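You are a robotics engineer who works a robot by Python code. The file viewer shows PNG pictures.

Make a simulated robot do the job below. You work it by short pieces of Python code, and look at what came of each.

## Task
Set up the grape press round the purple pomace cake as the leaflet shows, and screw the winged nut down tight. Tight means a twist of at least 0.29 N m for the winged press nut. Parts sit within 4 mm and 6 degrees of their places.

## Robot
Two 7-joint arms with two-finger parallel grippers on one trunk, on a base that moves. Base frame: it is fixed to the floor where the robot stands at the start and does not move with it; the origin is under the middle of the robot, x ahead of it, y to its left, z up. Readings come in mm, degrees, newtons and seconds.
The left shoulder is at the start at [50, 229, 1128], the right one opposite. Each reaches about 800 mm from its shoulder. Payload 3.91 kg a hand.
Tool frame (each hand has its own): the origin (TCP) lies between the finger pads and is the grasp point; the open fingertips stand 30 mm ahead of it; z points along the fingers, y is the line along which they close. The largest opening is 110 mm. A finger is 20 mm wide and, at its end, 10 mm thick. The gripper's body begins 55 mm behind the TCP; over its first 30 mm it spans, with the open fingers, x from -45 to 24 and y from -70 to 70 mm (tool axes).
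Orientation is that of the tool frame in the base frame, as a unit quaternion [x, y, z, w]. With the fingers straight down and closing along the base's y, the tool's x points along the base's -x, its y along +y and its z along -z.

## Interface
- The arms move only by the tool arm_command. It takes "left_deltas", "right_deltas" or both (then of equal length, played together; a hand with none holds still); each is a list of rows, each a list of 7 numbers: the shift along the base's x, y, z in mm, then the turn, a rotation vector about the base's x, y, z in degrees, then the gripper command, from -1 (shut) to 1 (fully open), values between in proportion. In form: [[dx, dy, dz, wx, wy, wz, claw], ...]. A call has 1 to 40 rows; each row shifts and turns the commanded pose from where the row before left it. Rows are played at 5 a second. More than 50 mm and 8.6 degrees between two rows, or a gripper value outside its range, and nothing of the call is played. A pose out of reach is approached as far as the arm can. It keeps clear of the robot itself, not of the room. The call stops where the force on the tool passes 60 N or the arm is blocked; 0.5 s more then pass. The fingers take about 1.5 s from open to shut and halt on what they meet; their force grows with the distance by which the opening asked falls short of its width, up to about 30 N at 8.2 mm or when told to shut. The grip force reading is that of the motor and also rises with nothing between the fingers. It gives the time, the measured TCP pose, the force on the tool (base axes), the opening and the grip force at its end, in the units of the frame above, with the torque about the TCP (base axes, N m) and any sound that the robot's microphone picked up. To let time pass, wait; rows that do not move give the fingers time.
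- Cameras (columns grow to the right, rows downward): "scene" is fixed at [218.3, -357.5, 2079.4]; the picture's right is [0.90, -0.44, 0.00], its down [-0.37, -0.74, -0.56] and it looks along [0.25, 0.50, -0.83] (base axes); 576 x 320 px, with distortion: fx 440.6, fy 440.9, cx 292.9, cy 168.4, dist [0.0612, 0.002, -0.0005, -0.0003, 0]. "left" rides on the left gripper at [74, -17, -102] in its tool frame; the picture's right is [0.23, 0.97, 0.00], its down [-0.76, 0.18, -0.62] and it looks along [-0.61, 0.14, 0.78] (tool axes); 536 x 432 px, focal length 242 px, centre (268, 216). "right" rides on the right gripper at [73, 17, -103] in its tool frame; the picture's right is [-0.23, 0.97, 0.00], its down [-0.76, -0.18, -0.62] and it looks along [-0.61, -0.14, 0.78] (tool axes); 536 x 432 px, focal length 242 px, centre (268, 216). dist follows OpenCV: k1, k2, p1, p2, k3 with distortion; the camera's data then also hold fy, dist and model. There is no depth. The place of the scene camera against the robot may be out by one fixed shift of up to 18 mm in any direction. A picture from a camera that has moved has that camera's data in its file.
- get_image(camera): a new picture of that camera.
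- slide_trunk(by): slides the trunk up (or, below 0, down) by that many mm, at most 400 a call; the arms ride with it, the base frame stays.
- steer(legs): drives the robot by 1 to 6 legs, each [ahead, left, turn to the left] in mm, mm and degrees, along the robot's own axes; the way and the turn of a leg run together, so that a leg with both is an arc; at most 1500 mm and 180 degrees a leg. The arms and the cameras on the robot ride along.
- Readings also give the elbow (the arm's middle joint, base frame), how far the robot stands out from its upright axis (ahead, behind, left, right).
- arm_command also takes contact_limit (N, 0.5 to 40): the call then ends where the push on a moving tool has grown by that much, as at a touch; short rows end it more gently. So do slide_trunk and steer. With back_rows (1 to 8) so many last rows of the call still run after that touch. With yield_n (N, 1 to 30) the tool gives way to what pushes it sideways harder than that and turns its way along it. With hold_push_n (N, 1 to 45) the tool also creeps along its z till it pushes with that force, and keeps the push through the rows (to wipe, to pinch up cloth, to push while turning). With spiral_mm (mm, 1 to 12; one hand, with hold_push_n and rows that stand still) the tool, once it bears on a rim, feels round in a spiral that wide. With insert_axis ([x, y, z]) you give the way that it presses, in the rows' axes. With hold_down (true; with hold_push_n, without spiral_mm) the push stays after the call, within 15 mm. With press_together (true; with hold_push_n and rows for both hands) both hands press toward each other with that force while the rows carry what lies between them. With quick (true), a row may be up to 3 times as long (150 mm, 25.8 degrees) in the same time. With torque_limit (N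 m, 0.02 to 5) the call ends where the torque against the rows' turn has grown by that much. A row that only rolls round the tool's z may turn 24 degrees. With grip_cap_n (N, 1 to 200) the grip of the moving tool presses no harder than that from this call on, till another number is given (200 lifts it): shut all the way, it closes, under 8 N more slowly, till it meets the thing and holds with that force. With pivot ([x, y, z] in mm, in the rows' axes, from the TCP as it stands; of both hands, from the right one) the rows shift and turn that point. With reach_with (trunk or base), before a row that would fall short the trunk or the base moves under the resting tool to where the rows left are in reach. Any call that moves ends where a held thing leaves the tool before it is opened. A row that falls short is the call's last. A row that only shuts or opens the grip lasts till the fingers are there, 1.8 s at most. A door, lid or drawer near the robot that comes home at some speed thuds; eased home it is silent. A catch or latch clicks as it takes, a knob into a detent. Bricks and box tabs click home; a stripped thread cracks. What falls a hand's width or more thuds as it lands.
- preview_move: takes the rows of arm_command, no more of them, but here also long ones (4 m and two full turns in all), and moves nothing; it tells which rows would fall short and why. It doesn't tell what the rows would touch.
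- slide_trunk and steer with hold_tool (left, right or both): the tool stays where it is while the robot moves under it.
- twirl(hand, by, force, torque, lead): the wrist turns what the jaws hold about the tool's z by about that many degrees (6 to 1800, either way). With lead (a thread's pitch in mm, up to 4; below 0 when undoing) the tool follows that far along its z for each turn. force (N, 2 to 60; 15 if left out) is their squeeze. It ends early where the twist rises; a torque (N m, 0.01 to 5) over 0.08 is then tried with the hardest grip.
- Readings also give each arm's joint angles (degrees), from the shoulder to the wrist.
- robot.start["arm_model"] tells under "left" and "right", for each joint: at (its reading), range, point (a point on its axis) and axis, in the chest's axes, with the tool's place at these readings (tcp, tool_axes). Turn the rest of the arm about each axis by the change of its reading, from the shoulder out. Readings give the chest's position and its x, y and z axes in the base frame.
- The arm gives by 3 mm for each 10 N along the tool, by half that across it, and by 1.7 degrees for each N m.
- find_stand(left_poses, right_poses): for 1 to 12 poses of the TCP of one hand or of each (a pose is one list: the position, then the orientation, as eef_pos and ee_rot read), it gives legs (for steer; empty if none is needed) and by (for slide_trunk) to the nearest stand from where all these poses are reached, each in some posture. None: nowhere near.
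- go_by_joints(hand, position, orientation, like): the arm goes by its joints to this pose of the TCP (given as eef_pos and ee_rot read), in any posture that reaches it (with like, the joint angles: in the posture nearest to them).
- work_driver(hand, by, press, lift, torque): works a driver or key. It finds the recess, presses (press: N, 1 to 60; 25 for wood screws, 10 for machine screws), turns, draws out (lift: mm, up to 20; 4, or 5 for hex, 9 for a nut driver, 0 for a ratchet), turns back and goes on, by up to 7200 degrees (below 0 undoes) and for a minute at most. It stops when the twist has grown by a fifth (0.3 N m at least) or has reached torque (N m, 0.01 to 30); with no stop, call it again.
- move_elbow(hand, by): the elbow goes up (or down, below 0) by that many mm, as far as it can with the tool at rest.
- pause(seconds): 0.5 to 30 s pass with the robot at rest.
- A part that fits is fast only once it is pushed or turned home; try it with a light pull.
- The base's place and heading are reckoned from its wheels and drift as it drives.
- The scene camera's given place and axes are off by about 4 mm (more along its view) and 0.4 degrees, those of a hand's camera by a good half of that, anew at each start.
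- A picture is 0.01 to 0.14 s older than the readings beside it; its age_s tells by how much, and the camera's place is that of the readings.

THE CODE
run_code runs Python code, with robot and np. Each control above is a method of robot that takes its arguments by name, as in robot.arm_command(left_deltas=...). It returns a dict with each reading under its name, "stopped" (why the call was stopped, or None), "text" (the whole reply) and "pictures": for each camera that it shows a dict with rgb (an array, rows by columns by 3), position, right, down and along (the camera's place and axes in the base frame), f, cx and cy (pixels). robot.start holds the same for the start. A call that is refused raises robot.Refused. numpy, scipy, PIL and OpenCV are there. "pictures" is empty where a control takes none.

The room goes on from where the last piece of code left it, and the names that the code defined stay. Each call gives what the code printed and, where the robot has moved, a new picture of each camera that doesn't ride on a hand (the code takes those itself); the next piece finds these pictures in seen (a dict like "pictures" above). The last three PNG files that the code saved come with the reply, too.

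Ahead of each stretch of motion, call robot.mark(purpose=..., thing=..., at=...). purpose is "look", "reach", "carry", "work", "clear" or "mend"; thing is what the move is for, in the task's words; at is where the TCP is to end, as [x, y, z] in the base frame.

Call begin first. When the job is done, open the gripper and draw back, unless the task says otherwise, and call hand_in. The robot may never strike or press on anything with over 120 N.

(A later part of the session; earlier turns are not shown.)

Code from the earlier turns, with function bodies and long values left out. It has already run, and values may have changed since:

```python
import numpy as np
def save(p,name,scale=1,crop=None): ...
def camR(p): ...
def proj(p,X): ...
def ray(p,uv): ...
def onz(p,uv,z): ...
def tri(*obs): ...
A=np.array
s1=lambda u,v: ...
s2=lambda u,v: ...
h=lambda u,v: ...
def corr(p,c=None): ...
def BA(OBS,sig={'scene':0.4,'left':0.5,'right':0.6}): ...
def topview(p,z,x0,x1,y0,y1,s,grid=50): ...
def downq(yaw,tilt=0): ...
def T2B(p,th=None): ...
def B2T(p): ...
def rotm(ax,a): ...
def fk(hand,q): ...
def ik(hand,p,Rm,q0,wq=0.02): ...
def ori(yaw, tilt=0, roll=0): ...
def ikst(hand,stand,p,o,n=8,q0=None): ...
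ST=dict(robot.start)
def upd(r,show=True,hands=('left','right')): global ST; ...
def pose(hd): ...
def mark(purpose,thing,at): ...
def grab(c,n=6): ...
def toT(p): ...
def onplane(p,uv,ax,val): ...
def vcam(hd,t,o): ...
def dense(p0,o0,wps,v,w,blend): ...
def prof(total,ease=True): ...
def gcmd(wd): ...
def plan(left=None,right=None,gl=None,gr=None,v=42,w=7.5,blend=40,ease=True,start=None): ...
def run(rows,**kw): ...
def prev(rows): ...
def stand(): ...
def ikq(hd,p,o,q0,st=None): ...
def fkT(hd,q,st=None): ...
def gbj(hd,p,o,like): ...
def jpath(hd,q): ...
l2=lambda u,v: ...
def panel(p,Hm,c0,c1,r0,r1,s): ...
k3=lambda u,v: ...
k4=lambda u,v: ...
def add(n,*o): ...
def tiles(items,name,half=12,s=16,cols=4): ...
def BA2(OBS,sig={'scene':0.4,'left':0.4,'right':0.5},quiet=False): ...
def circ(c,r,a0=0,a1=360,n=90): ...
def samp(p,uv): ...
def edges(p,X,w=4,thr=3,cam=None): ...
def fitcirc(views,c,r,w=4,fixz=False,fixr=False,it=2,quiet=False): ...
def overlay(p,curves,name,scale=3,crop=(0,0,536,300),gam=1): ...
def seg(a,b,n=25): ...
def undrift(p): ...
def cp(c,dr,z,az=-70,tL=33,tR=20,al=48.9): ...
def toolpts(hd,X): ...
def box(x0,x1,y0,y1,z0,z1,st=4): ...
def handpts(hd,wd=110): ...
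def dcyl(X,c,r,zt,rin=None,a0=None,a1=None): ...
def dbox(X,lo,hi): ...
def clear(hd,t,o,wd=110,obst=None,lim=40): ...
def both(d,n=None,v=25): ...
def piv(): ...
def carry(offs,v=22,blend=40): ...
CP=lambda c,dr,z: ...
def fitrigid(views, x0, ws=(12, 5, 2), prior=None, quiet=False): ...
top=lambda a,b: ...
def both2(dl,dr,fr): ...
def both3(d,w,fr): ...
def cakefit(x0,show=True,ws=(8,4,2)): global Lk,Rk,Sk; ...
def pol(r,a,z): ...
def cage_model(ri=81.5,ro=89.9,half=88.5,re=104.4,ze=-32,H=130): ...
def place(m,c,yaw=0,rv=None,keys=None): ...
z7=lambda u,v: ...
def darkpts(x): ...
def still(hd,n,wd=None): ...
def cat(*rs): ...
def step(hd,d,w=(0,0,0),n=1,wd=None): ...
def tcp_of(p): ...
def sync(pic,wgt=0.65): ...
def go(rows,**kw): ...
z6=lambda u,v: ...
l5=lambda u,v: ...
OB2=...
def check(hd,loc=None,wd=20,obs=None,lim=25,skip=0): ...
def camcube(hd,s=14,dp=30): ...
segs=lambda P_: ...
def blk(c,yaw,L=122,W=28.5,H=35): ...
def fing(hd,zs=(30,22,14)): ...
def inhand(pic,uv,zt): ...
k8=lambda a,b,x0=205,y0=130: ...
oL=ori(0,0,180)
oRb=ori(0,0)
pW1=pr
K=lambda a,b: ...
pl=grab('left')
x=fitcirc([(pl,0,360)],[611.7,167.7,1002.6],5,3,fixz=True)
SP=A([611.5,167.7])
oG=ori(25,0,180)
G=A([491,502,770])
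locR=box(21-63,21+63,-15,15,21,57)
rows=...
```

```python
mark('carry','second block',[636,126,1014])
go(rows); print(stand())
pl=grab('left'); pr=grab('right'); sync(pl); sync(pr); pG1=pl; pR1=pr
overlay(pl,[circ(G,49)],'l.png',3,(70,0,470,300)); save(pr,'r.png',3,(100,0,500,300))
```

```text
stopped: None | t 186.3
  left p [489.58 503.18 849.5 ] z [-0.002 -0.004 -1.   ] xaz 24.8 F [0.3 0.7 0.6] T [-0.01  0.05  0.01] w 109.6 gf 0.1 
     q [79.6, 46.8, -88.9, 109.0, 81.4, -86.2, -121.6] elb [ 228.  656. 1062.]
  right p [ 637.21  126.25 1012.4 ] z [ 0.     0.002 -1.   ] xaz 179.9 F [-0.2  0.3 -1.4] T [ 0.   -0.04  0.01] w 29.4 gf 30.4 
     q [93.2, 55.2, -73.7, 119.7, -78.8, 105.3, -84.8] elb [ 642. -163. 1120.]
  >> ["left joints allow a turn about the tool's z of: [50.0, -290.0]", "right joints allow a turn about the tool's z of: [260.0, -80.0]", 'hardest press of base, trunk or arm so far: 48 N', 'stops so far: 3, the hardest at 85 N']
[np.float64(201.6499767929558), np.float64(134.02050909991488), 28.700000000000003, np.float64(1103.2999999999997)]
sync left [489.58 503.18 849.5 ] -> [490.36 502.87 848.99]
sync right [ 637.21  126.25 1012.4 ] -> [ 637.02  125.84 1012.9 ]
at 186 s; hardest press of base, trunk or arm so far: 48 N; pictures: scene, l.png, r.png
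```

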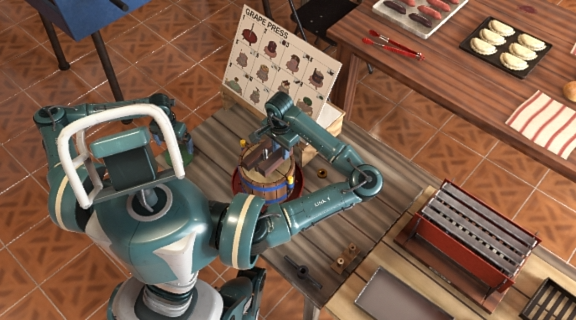

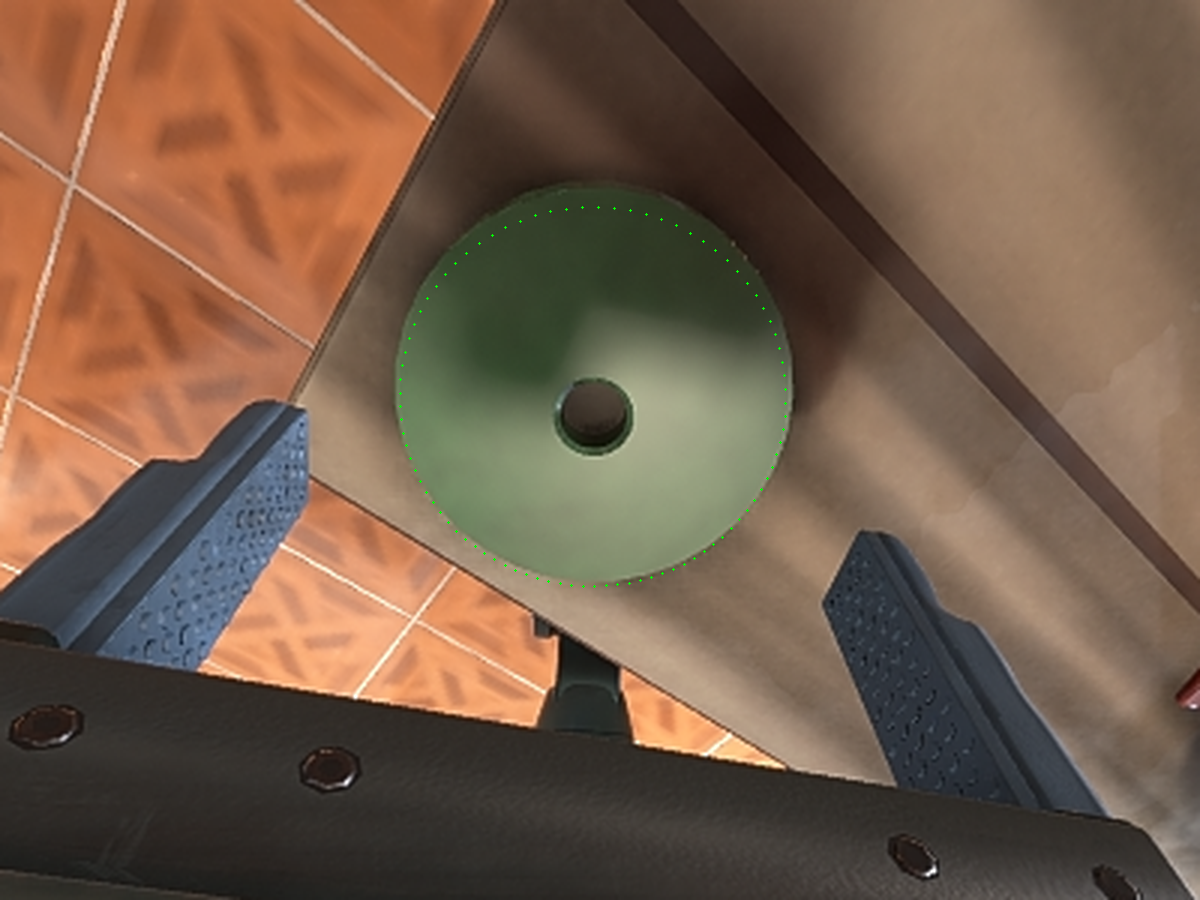

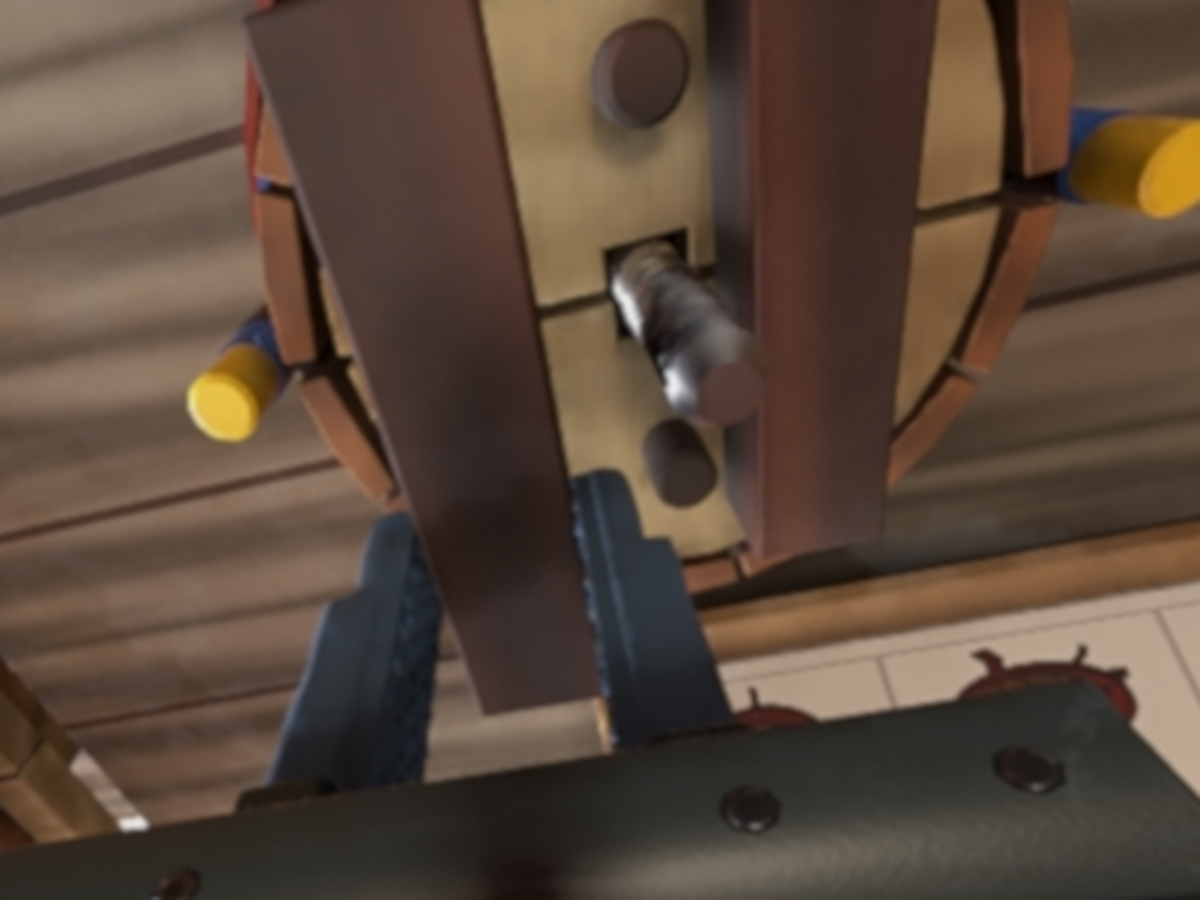

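```python
q=corr(pr); print('tcp',tcp_of(pr)[0])
print('top',onz(q,K(729,393),1002.6),'knobs',onz(q,K(645,74),948),onz(q,K(686,477),948))
print('notch',[onz(q,K(*a),922.5).round(1) for a in[(604,250),(687,228),(618,339)]])
print('seam',[onz(q,K(*a),922.5).round(1) for a in[(540,313),(920,217),(995,199)]])
print('blk1 top',[onz(q,K(*a),957).round(1) for a in[(762,560),(882,538),(937,0),(752,0)]],'bottom',[onz(q,K(*a),922.5).round(1) for a in[(704,0),(714,260),(724,490)]])
print('pinR',onz(q,K(221,408),944))
print('in hand',[inhand(pr,K(*a),21.5) for a in[(482,715),(597,696),(243,18),(480,0),(320,0)]])
K2=lambda a,b:(70+a/3,b/3)
q=corr(pl)
for z in(767,771):
    x=fitcirc([(pl,115,295)],[G[0]+1,G[1]+1,z],50,3,fixz=True); x=fitcirc([(pl,0,360)],onz(q,K2(594,416),z),10,1.5,fixz=True)
print(tcp_of(pl)[0])
```

```text
tcp [ 636.92  125.62 1013.16]
top [ 610.79  168.04 1002.6 ] knobs [570.97 167.95 948.  ] [651.94 169.16 948.  ]
notch [array([602.4, 158.8, 922.5]), array([602.3, 178.2, 922.5]), array([623.2, 159.3, 922.5])]
seam [array([612.6, 141.2, 922.5]), array([612.5, 230.9, 922.5]), array([612.6, 247.2, 922.5])]
blk1 top [array([674.7, 184.8, 957. ]), array([675.1, 214.1, 957. ]), array([572.1, 214.1, 957. ]), array([565.1, 184.6, 957. ])] bottom [array([563.1, 184.5, 922.5]), array([610.5, 184. , 922.5]), array([671.9, 183.6, 922.5])]
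pinR [610.47  63.06 944.  ]
in hand [array([-41.92, -14.75,  21.5 ]), array([-42.09,  12.49,  21.5 ]), array([ 85.15, -14.43,  21.5 ]), array([79.92, 15.75, 21.5 ]), array([84.53, -4.11, 21.5 ])]
circle [492.28 502.76 767.    50.82] n 36 med 0.08
circle [492.21 502.69 767.    10.33] n 72 med 0.05
circle [493.49 503.67 771.    49.68] n 36 med 0.08
circle [493.45 503.66 771.    10.11] n 70 med 0.04
[490.78 502.7  848.71]
at 186 s; hardest press of base, trunk or arm so far: 48 N; pictures: none, as the robot has not moved
```

```python
def rel(hd,pic,tgt): return pose(hd)[0]+A(tgt,float)-tcp_of(pic)[0]
def both(a,b):
    d={**a,**b}; n=max(len(v) for v in d.values())
    return {k:v+[[0,0,0,0,0,0,v[-1][6]] for _ in range(n-len(v))] for k,v in d.items()}
tR=rel('right',pr,[633.3,137.8,978]); tL=rel('left',pl,[493.0,503.3,792])
ra=plan(right=[([tR[0]+.5,tR[1],1003],oRb,6),([tR[0],tR[1],972],oRb)],v=3.6,ease=False)
la=plan(left=[([tL[0],tL[1],825],oG,8),(tL,oG)],v=5,ease=False)
print(len(ra['right_deltas']),len(la['left_deltas']))
mark('carry','second block',tR)
go(both(ra,la),contact_limit=3)
pl=grab('left'); pr=grab('right'); sync(pl); sync(pr); pG2=pl; pR2=pr
overlay(pl,[circ([493.15,503.4,769.9],50)],'l.png',3,(70,0,470,300)); save(pr,'r.png',3,(100,0,500,300))
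```

```text
13 12
stopped: stopped in row 13 (right hand): the force on the tool changed by as much as was asked; the commanded pose now lies on the row's line, as far along as the tool got | t 189.4
  left p [492.28 502.66 796.1 ] z [ 0.    -0.002 -1.   ] xaz 25.3 F [ 0.  -0.4 -0.4] T [ 0.   -0.05 -0.02] w 109.6 gf 0.1 
     q [75.3, 45.1, -93.1, 105.4, 76.6, -79.9, -121.7] elb [ 235.  648. 1042.]
  right p [633.53 139.84 978.7 ] z [ 0.002 -0.    -1.   ] xaz -179.8 F [-0.8  1.   0.7] T [-0.04 -0.12  0.  ] w 29.4 gf 29.9 
     q [90.2, 53.7, -77.1, 120.9, -83.2, 101.1, -83.5] elb [ 648. -155. 1110.]
  >> ["left joints allow a turn about the tool's z of: [50.0, -300.0]", "right joints allow a turn about the tool's z of: [250.0, -90.0]", 'hardest press of base, trunk or arm so far: 48 N', 'stops so far: 3, the hardest at 85 N', "stopped in row 13 (right hand): the force on the tool changed by as much as was asked; the commanded pose now lies on the row's line, as far along as the tool got"]
sync left [492.28 502.66 796.1 ] -> [493.2  502.19 796.36]
sync right [633.53 139.84 978.7 ] -> [632.67 138.33 977.92]
at 189 s; hardest press of base, trunk or arm so far: 48 N; pictures: scene, l.png, r.png
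```

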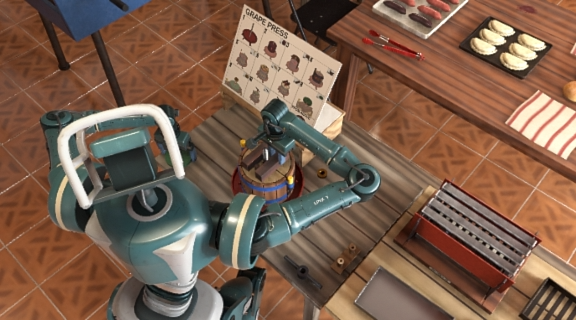

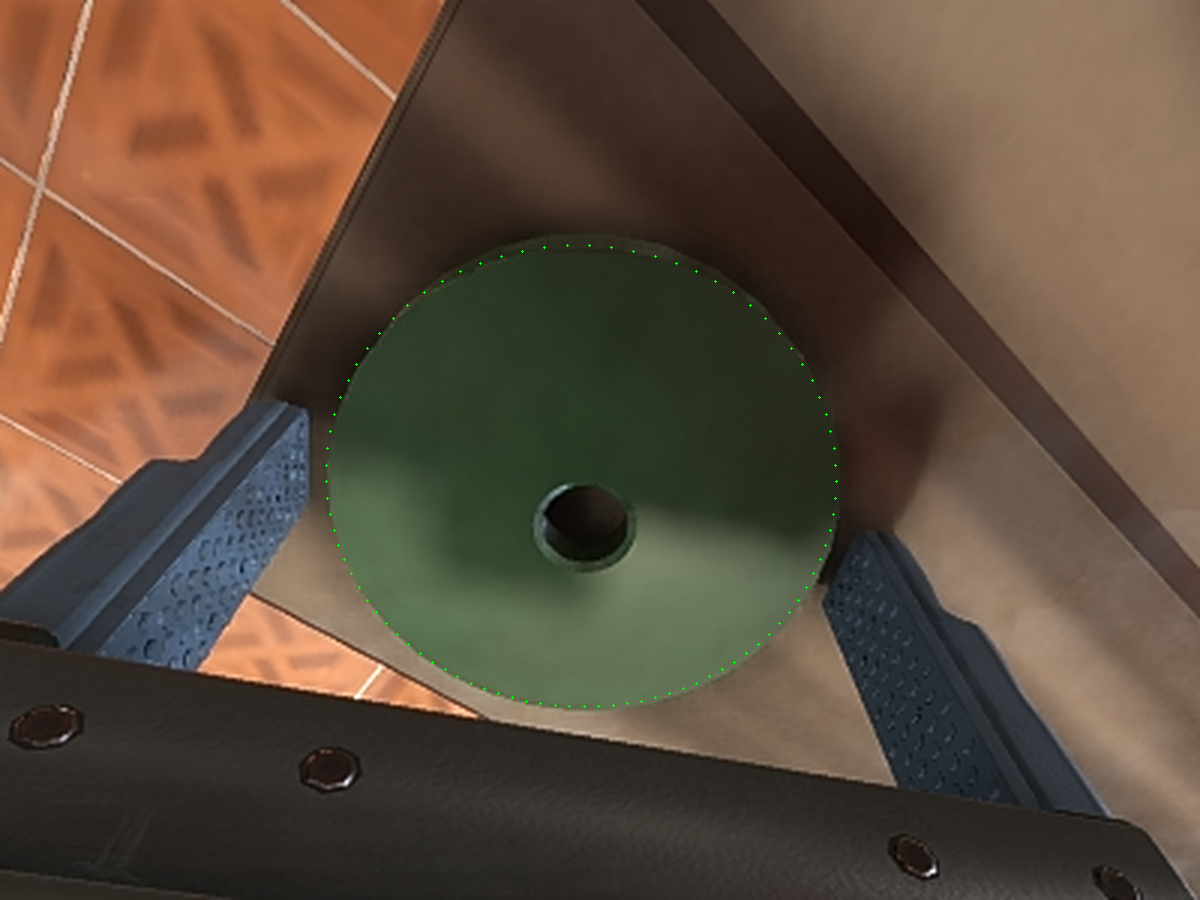

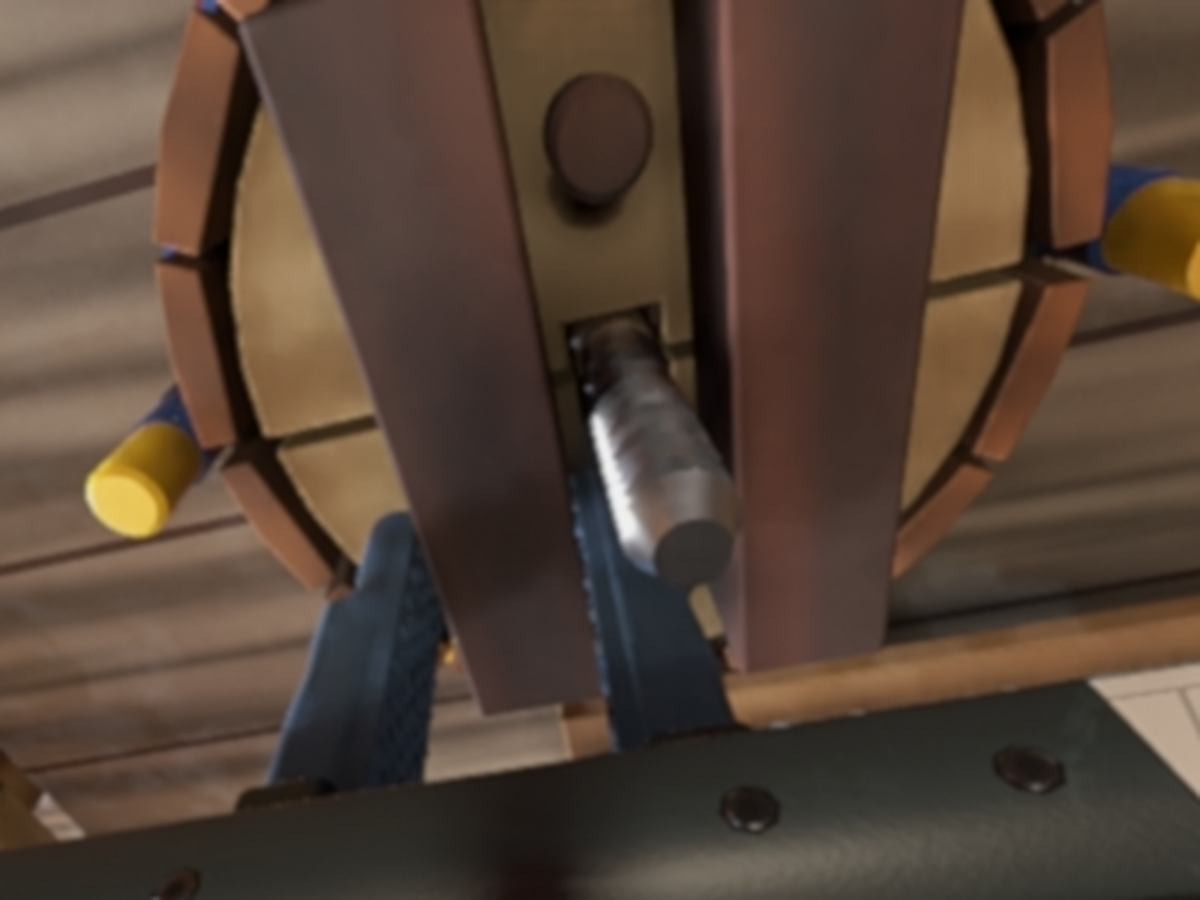

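```python
q=corr(pr); print('tcp',tcp_of(pr)[0])
print('top',onz(q,K(694,552),1002.6),'knob',onz(q,K(599,139),948))
print('blk1 top',[onz(q,K(*a),956.5).round(1) for a in[(742,673),(884,647),(964,0),(722,0)]])
print('blk2 top',[onz(q,K(*a),956.5).round(1) for a in[(482,716),(597,697),(241,26),(480,0)]])
for z in(767,770):
    x=fitcirc([(pl,115,295)],[493,503,z],50,3,fixz=True); x=fitcirc([(pl,0,360)],onz(corr(pl),K2(584,528),z),10,1.5,fixz=True)
print(tcp_of(pl)[0])
x=fitcirc([(pl,115,295),(pG1,115,295)],[493,503,770],50,3)
```

```text
tcp [632.2  137.52 977.5 ]
top [ 610.24  166.87 1002.6 ] knob [570.78 166.62 948.  ]
blk1 top [array([674.3, 182.6, 956.5]), array([673.7, 212.8, 956.5]), array([566.2, 213.1, 956.5]), array([559.3, 183.2, 956.5])]
blk2 top [array([674. , 122.8, 956.5]), array([674.1, 150. , 956.5]), array([547.8, 122.6, 956.5]), array([552.3, 153.3, 956.5])]
circle [491.64 501.47 767.    51.55] n 36 med 0.1
circle [491.14 501.31 767.    10.23] n 72 med 0.15
circle [493.03 502.47 770.    50.39] n 36 med 0.12
circle [492.68 502.4  770.    10.14] n 71 med 0.17
[493.7  501.94 796.5 ]
circle [494.42 503.97 773.54  48.96] n 72 med 0.25
at 189 s; hardest press of base, trunk or arm so far: 48 N; pictures: none, as the robot has not moved
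```

```python
mark('clear','second block',pose('right')[0]+[1,-1,22])
ra=cat(step('right',[0,-0.8,0]),still('right',1),still('right',2,35.5),step('right',[0,0,6],wd=35.5),step('right',[1,0,16],wd=35.5))
la=cat(step('left',[-0.4,0.3,-5],n=2),still('left',1),still('left',3,0))
go(both(ra,la))
pl=grab('left'); pr=grab('right'); sync(pl); sync(pr); pG3=pl; pR3=pr
x=fitcirc([(pr,0,360)],[610.5,167.3,1002.6],5,3,fixz=True)
save(pl,'l.png',3,(70,0,470,300)); overlay(pr,[blk([x[0],x[1]+s*30,956.5],0,126.5,30,1) for s in(1,-1)],'r.png',3,(100,0,500,300))
```

```text
stopped: None | t 191.6
  left p [491.07 502.59 791.7 ] z [ 0.    -0.002 -1.   ] xaz 25.3 F [ 0.4 -0.4  0.5] T [ 0.02 -0.01  0.02] w 99.3 gf 30.3 
     q [74.8, 45.0, -93.3, 105.1, 76.0, -79.4, -121.7] elb [ 234.  646. 1041.]
  right p [ 632.93  138.57 1001.6 ] z [ 0.002 -0.    -1.   ] xaz -179.8 F [ 0.2 -0.4  0.5] T [ 0.01 -0.    0.02] w 35.6 gf 0.0 
     q [92.4, 53.2, -75.3, 119.6, -80.3, 103.7, -83.6] elb [ 646. -152. 1117.]
  >> ["left joints allow a turn about the tool's z of: [50.0, -300.0]", "right joints allow a turn about the tool's z of: [260.0, -90.0]", 'hardest press of base, trunk or arm so far: 48 N', 'stops so far: 3, the hardest at 85 N']
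sync left [491.07 502.59 791.7 ] -> [492.56 503.09 791.56]
sync right [ 632.93  138.57 1001.6 ] -> [ 633.24  137.99 1001.13]
circle [ 611.11  167.96 1002.6     5.05] n 72 med 0.12
at 192 s; hardest press of base, trunk or arm so far: 48 N; pictures: scene, l.png, r.png
```

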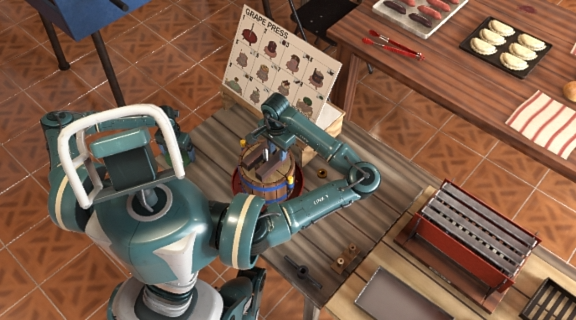

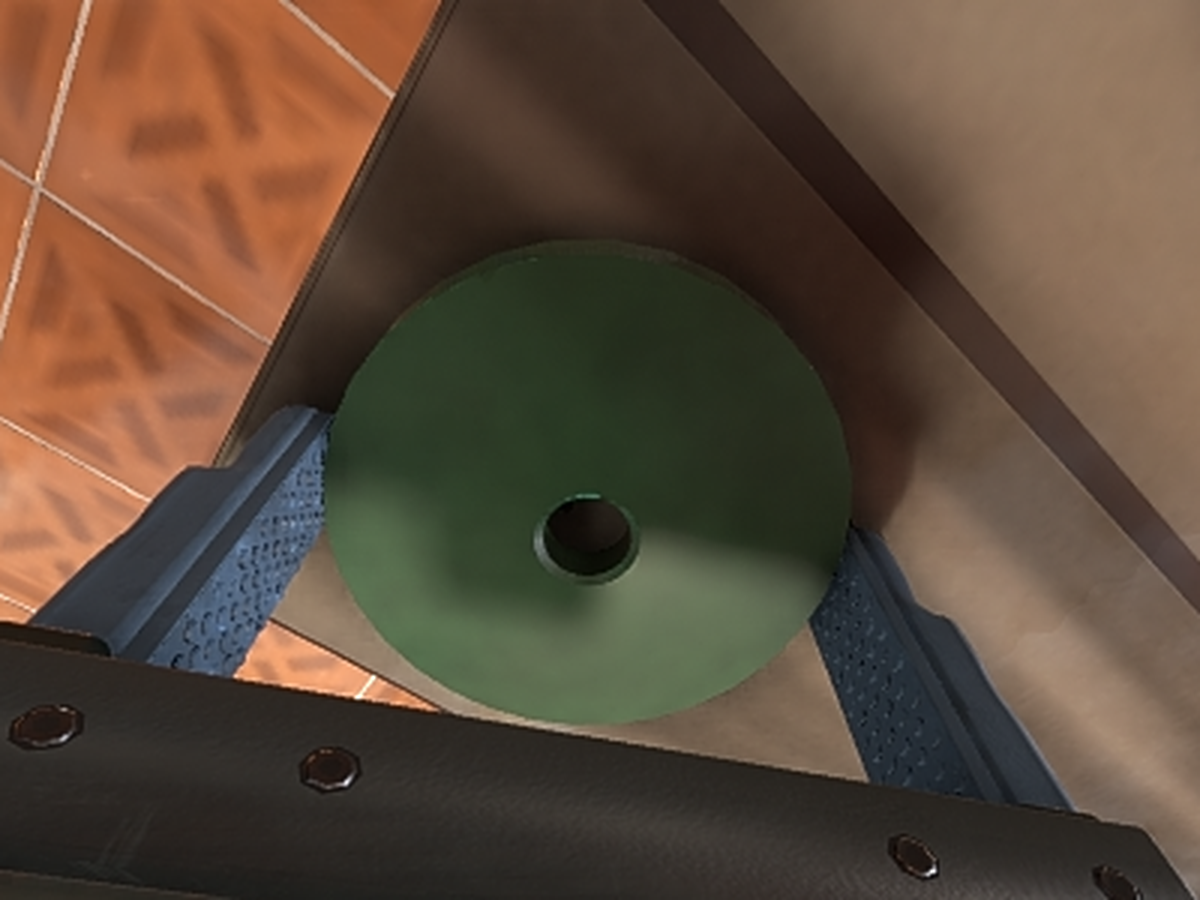

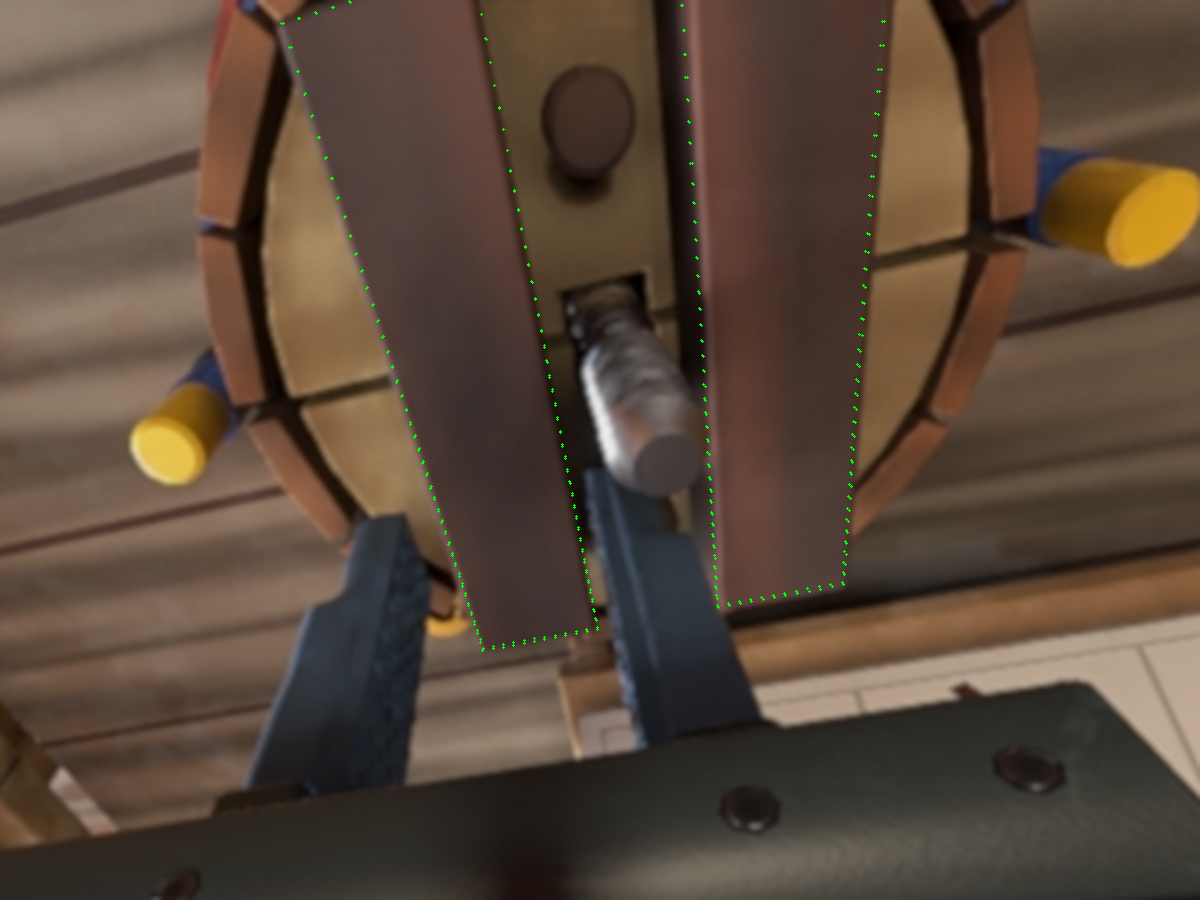

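```python
q=corr(pW1); h2=lambda a,b:(a/2,b/2)
print('washer',onz(q,h2(707,203),768),onz(q,h2(707,203),770.3))
print('side bottom',[onz(q,h2(*a),759).round(1) for a in[(840,118),(800,428)]],'top',[onz(q,h2(*a),881).round(1) for a in[(985,150),(900,455)]])
x=fitcirc([(pW1,0,360)],onz(q,h2(707,203),769),18,3,fixz=True)
save(pW1,'w.png',10,(323,70,383,130))
OB2['shelfside']=lambda X:dbox(X,[755,129,755],[960,561,882])
OB2['blk2']=lambda X:dbox(X,[548,122.7,900],[675,152.7,958])
for yaw,tilt in[(0,0),(30,0),(50,0),(55,0),(45,10),(50,15)]:
    o=ori(yaw,tilt); t=A([784,68,763])-o.apply([0,0,28]); print(yaw,tilt,clear('right',t,o,52,OB2,40),ikq('right',t,o,ST['right_joint angles']))
x=fitcirc([(pl,115,295)],[493,503,770],50,3,fixr=True); t,o=tcp_of(pl); GH=o.inv().apply(x[:3]-t); print(GH)
x=fitcirc([(pl,0,360)],x[:3],10,1.5,fixz=True); print(o.inv().apply(x[:3]-t))
```

```text
washer [783.94  67.45 768.  ] [783.24  66.84 770.3 ]
side bottom [array([759.7, 141.9, 759. ]), array([982. , 140.8, 759. ])] top [array([754.9, 131.7, 881. ]), array([900.8, 133.9, 881. ])]
circle [784.41  66.56 769.    19.16] n 72 med 0.49
0 0 {'fing-shelf': 31, 'fing-table': 2, 'fing-shelfside': 20, 'body-shelf': 6, 'body-leaf': -48, 'body-shelfside': 4, 'wrist-shelf': 39, 'wrist-shelfside': 37, 'cam-cage': 6, 'cam-blk2': 23} (array([  73.,   58.,  -88.,   90.,  -99.,   77., -118.]), np.float64(0.0), array([ 629., -180., 1050.]))
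30 0 {'fing-tray': 37, 'fing-shelf': 31, 'fing-table': 2, 'fing-shelfside': 20, 'body-tray': 35, 'body-shelf': 1, 'body-leaf': -21, 'body-shelfside': -1, 'wrist-shelf': 39, 'wrist-shelfside': 37} (array([  74.,   58.,  -89.,   90.,  -99.,   77., -148.]), np.float64(0.0), array([ 629., -180., 1052.]))
50 0 {'fing-tray': 35, 'fing-shelf': 36, 'fing-table': 2, 'fing-shelfside': 27, 'body-tray': 34, 'body-shelf': 6, 'body-leaf': -2, 'body-shelfside': 4, 'wrist-shelf': 39, 'wrist-shelfside': 37} (array([  74.,   58.,  -90.,   90.,  -99.,   77., -168.]), np.float64(0.0), array([ 630., -180., 1053.]))
55 0 {'fing-tray': 36, 'fing-shelf': 38, 'fing-table': 2, 'fing-shelfside': 29, 'body-tray': 34, 'body-shelf': 9, 'body-leaf': 2, 'body-shelfside': 8, 'wrist-shelf': 39, 'wrist-shelfside': 37} (array([  93.,   55., -117.,   92.,  -90.,   65., -169.]), np.float64(6.9), array([ 640., -166., 1105.]))
45 10 {'fing-tray': 33, 'fing-table': 0, 'fing-shelfside': 28, 'body-tray': 29, 'body-shelf': 18, 'body-shelfside': 14} (array([  73.,   64.,  -91.,   98., -104.,   66., -160.]), np.float64(0.0), array([ 613., -210., 1058.]))
50 15 {'fing-tray': 34, 'fing-table': -1, 'fing-shelfside': 30, 'body-tray': 28, 'body-shelf': 30, 'body-shelfside': 26} (array([  72.,   67.,  -91.,  101., -105.,   59., -164.]), np.float64(0.0), array([ 604., -225., 1060.]))
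circle [494.19 504.21 771.58  50.  ] n 36 med 0.11
[ 1.16 -0.46 19.91]
circle [493.62 503.89 771.58  10.01] n 69 med 0.2
[ 0.51 -0.42 19.91]
at 192 s; hardest press of base, trunk or arm so far: 48 N; pictures: w.png
```

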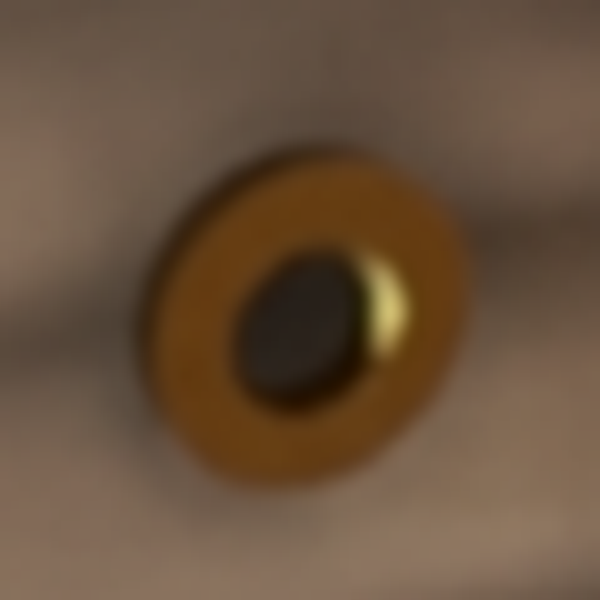

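```python
OB2.pop('leaf',None)
OB2['leaf2']=lambda X:dbox(X,[760,130,880],[900,561,1250])
W=A([784,67.3,766]); oW=ori(47,10)
tW=A([W[0],W[1],763.5])-oW.apply([0,0,28])
SPL=A([612.1,167.8])
hov=A([SPL[0]-0.8,SPL[1]-0.45,1045])
locG=np.vstack([circ([0,0,20],50),circ([0,0,32],50),circ([0,0,32],35),circ([0,0,32],20),circ([0,0,32],9)])
pLn=pose('left')[0]
rows=plan(left=[(pLn+[0,0,50],pose('left')[1],20),([555,340,1052],ori(8,0,180),70),(hov+[0,30,5],oL,20),(hov,oL)],right=[([665,95,1008],oRb,30),([768,35,950],ori(40,8),50),(tW-oW.apply([0,0,40]),oW)],v=28)
for i,rw in enumerate(rows['right_deltas']):
    if i>=4: rw[6]=gcmd(54)
check('left',locG,wd=100,skip=4); check('right',wd=54,skip=2)
print([ (a.round().tolist(),b.round().tolist()) for a,b in zip(plan.tr['left'][0],plan.tr['right'][0])])
prev(rows);
```

```text
{'fing-spindle': (17, [602.0, 220.0, 1050.0]), 'load-spindle': (10, [611.0, 167.0, 1045.0])}
{'fing-spindle': (16, [646.0, 121.0, 1004.0]), 'fing-blk2': (10, [692.0, 79.0, 993.0]), 'body-shelfside': (25, [776.0, 59.0, 830.0])}
[([493.0, 503.0, 792.0], [633.0, 138.0, 1001.0]), ([493.0, 503.0, 802.0], [637.0, 132.0, 1002.0]), ([493.0, 503.0, 824.0], [646.0, 121.0, 1004.0]), ([495.0, 496.0, 850.0], [656.0, 108.0, 1005.0]), ([501.0, 480.0, 871.0], [668.0, 96.0, 1004.0]), ([508.0, 464.0, 892.0], [680.0, 87.0, 999.0]), ([514.0, 447.0, 913.0], [692.0, 79.0, 993.0]), ([520.0, 431.0, 934.0], [704.0, 72.0, 986.0]), ([526.0, 415.0, 955.0], [716.0, 65.0, 979.0]), ([533.0, 399.0, 976.0], [727.0, 59.0, 973.0]), ([539.0, 382.0, 997.0], [739.0, 52.0, 965.0]), ([546.0, 365.0, 1017.0], [749.0, 47.0, 956.0]), ([554.0, 344.0, 1033.0], [757.0, 44.0, 946.0]), ([563.0, 321.0, 1044.0], [765.0, 42.0, 932.0]), ([572.0, 296.0, 1050.0], [769.0, 42.0, 916.0]), ([582.0, 271.0, 1051.0], [771.0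, 45.0, 898.0]), ([592.0, 246.0, 1051.0], [773.0, 49.0, 881.0]), ([602.0, 220.0, 1050.0], [774.0, 52.0, 864.0]), ([610.0, 194.0, 1049.0], [775.0, 55.0, 847.0]), ([611.0, 176.0, 1046.0], [776.0, 58.0, 836.0]), ([611.0, 167.0, 1045.0], [776.0, 59.0, 830.0])]
20 rows; every row is in reach
at 192 s; hardest press of base, trunk or arm so far: 48 N; pictures: scene
```

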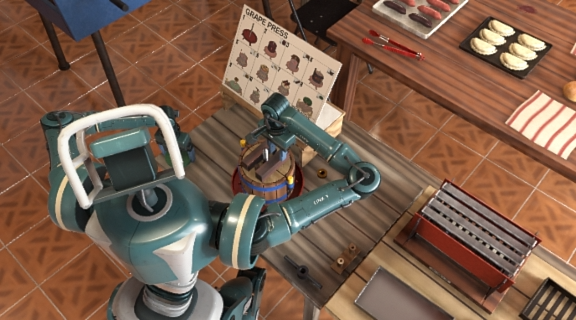

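```python
rows=plan(left=[(pLn+[0,0,50],pose('left')[1],20),([555,340,1052],ori(8,0,180),70),(hov+[0,30,5],oL,20),(hov,oL)],right=[([668,92,1014],oRb,30),([768,35,965],ori(40,8),50),(tW-oW.apply([0,0,40]),oW)],v=28)
for i,rw in enumerate(rows['right_deltas']):
    if i>=5: rw[6]=gcmd(54)
check('right',wd=54,skip=2)
mark('carry','green plate',hov)
go(rows); print(stand())
pl=grab('left'); pr=grab('right'); sync(pl); sync(pr); pG4=pl; pW2=pr
overlay(pl,[circ([*SPL,1002.6],5)]+[blk([SPL[0],SPL[1]+s*30,956.5],0,126.5,30,1) for s in(1,-1)]+[circ([612.38,272.3,944],6),circ([612.9,63.8,944],6)],'l.png',3,(70,0,470,300)); overlay(pr,[circ(W,18)],'r.png',3,(100,0,500,300))
```

```text
{'fing-spindle': (17, [646.0, 121.0, 1006.0]), 'fing-blk2': (17, [695.0, 77.0, 1001.0]), 'body-shelfside': (25, [776.0, 59.0, 830.0])}
stopped: None | t 196.0
  left p [ 612.24  167.36 1045.  ] z [-0.    -0.002 -1.   ] xaz 0.2 F [-0.4  0.4 -5.9] T [-0.    0.02 -0.01] w 99.3 gf 29.9 
     q [105.5, -15.7, -82.1, 67.9, 102.6, -98.7, -123.1] elb [ 435.  404. 1183.]
  right p [775.96  59.66 829.3 ] z [ 0.115  0.122 -0.986] xaz -132.8 F [-0.3 -0.1  0. ] T [ 0.    0.   -0.01] w 54.4 gf 0.1 
     q [72.3, 67.3, -83.8, 102.4, -101.8, 72.3, -162.3] elb [ 607. -221. 1066.]
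  >> ["left joints allow a turn about the tool's z of: [50.0, -310.0]", "right joints allow a turn about the tool's z of: [330.0, -10.0]", 'hardest press of base, trunk or arm so far: 48 N', 'stops so far: 3, the hardest at 85 N']
[np.float64(201.87271042922464), np.float64(134.04025061136824), 28.700000000000003, np.float64(1103.3999999999999)]
sync left [ 612.24  167.36 1045.  ] -> [ 612.29  167.24 1044.77]
sync right [775.96  59.66 829.3 ] -> [775.46  58.75 830.  ]
at 196 s; hardest press of base, trunk or arm so far: 48 N; pictures: scene, l.png, r.png
```

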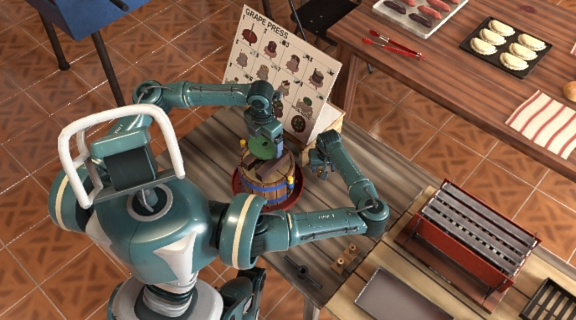

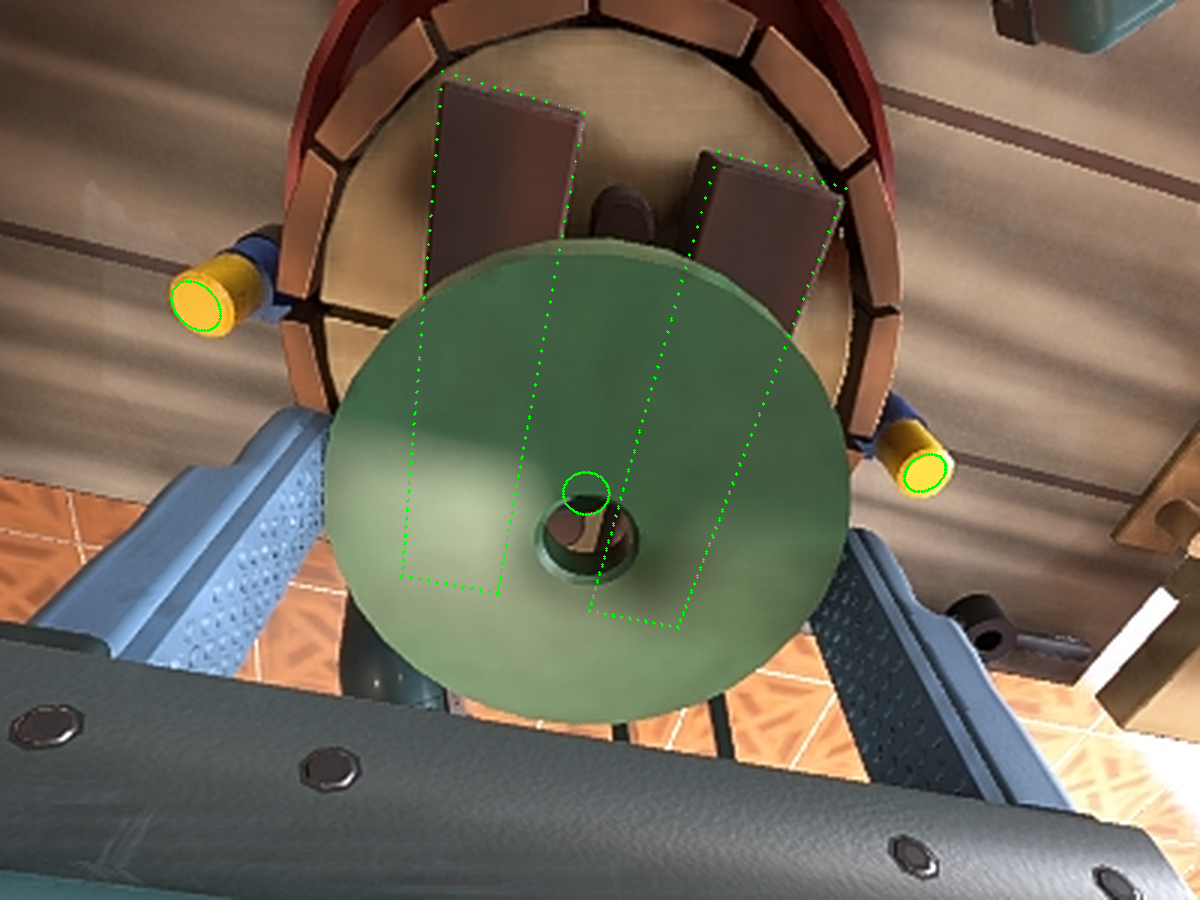

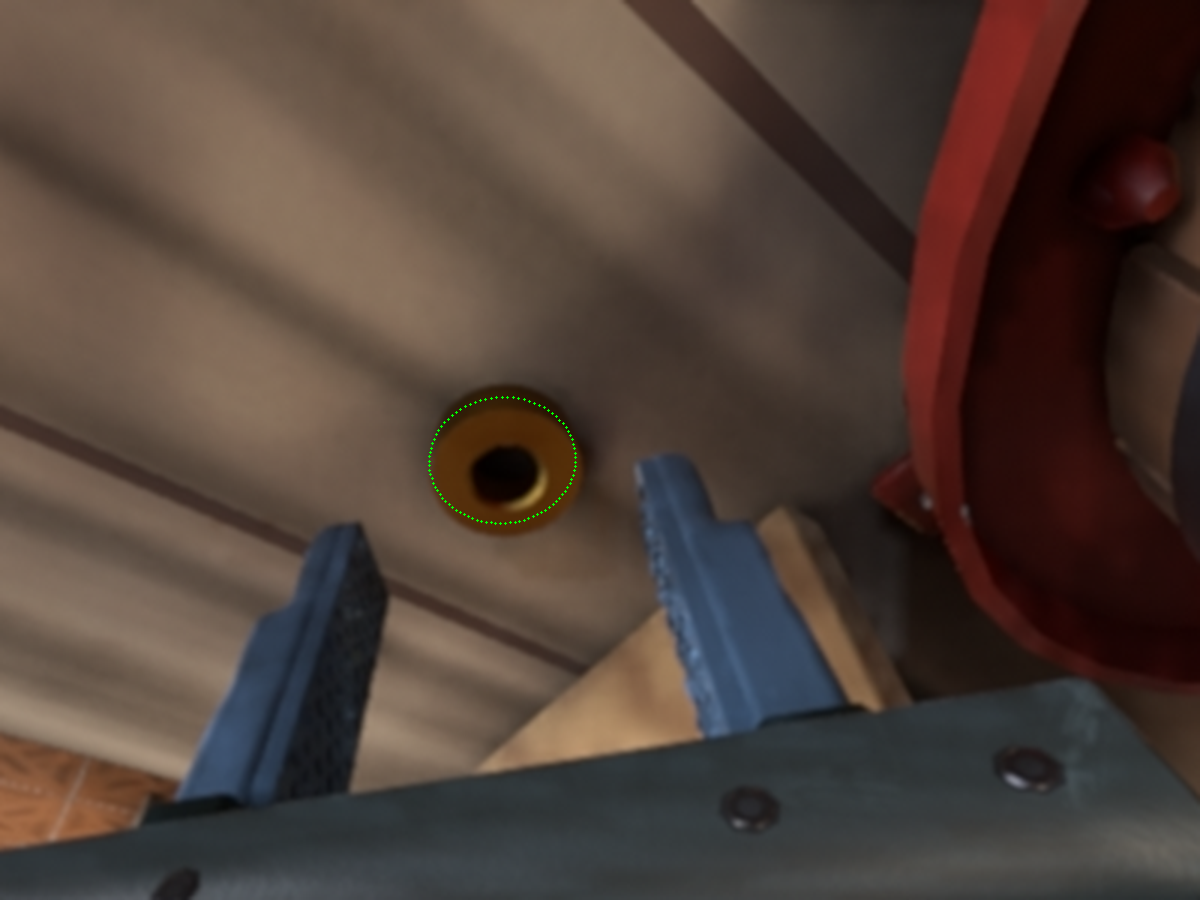

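```python
print(tri((corr(pW1),h2(707.5,203.5)),(corr(pr),K(506,474))))
for z in(767,770): x=fitcirc([(pr,-50,140)],onz(corr(pr),K(506,474),z),18,2,fixz=True)
tg=rel('left',pl,[611.2,167.35,990])
mark('carry','green plate',tg)
rows=plan(left=[([tg[0],tg[1],1039],oL,2),([tg[0],tg[1],984],oL)],v=4.5,ease=False)
go(rows,contact_limit=7)
pl=grab('left'); sync(pl); pG5=pl
overlay(pl,[circ([*SPL,1002.6],5),circ([*SPL,969],50)],'l.png',3,(70,0,470,300))
```

```text
(array([783.37,  67.28, 770.54]), [array([ 0.2, -0.2]), array([-0.4, -0. ])])
circle [785.9   69.66 767.    18.67] n 38 med 0.05
circle [784.26  68.39 770.    18.29] n 38 med 0.05
stopped: stopped in row 14 (left hand): the force on the tool changed by as much as was asked; the commanded pose now lies on the row's line, as far along as the tool got | t 199.4
  left p [609.81 167.46 992.9 ] z [-0.    -0.002 -1.   ] xaz 0.2 F [-0.1 -0.2 -5.2] T [-0.   -0.01  0.02] w 99.3 gf 29.4 
     q [99.8, -14.6, -85.5, 72.3, 98.4, -94.6, -121.1] elb [ 439.  415. 1156.]
  >> ["left joints allow a turn about the tool's z of: [50.0, -300.0]", 'hardest press of base, trunk or arm so far: 48 N', 'stops so far: 3, the hardest at 85 N', "stopped in row 14 (left hand): the force on the tool changed by as much as was asked; the commanded pose now lies on the row's line, as far along as the tool got"]
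sync left [609.81 167.46 992.9 ] -> [610.07 167.62 992.42]
at 199 s; hardest press of base, trunk or arm so far: 48 N; pictures: scene, l.png
```

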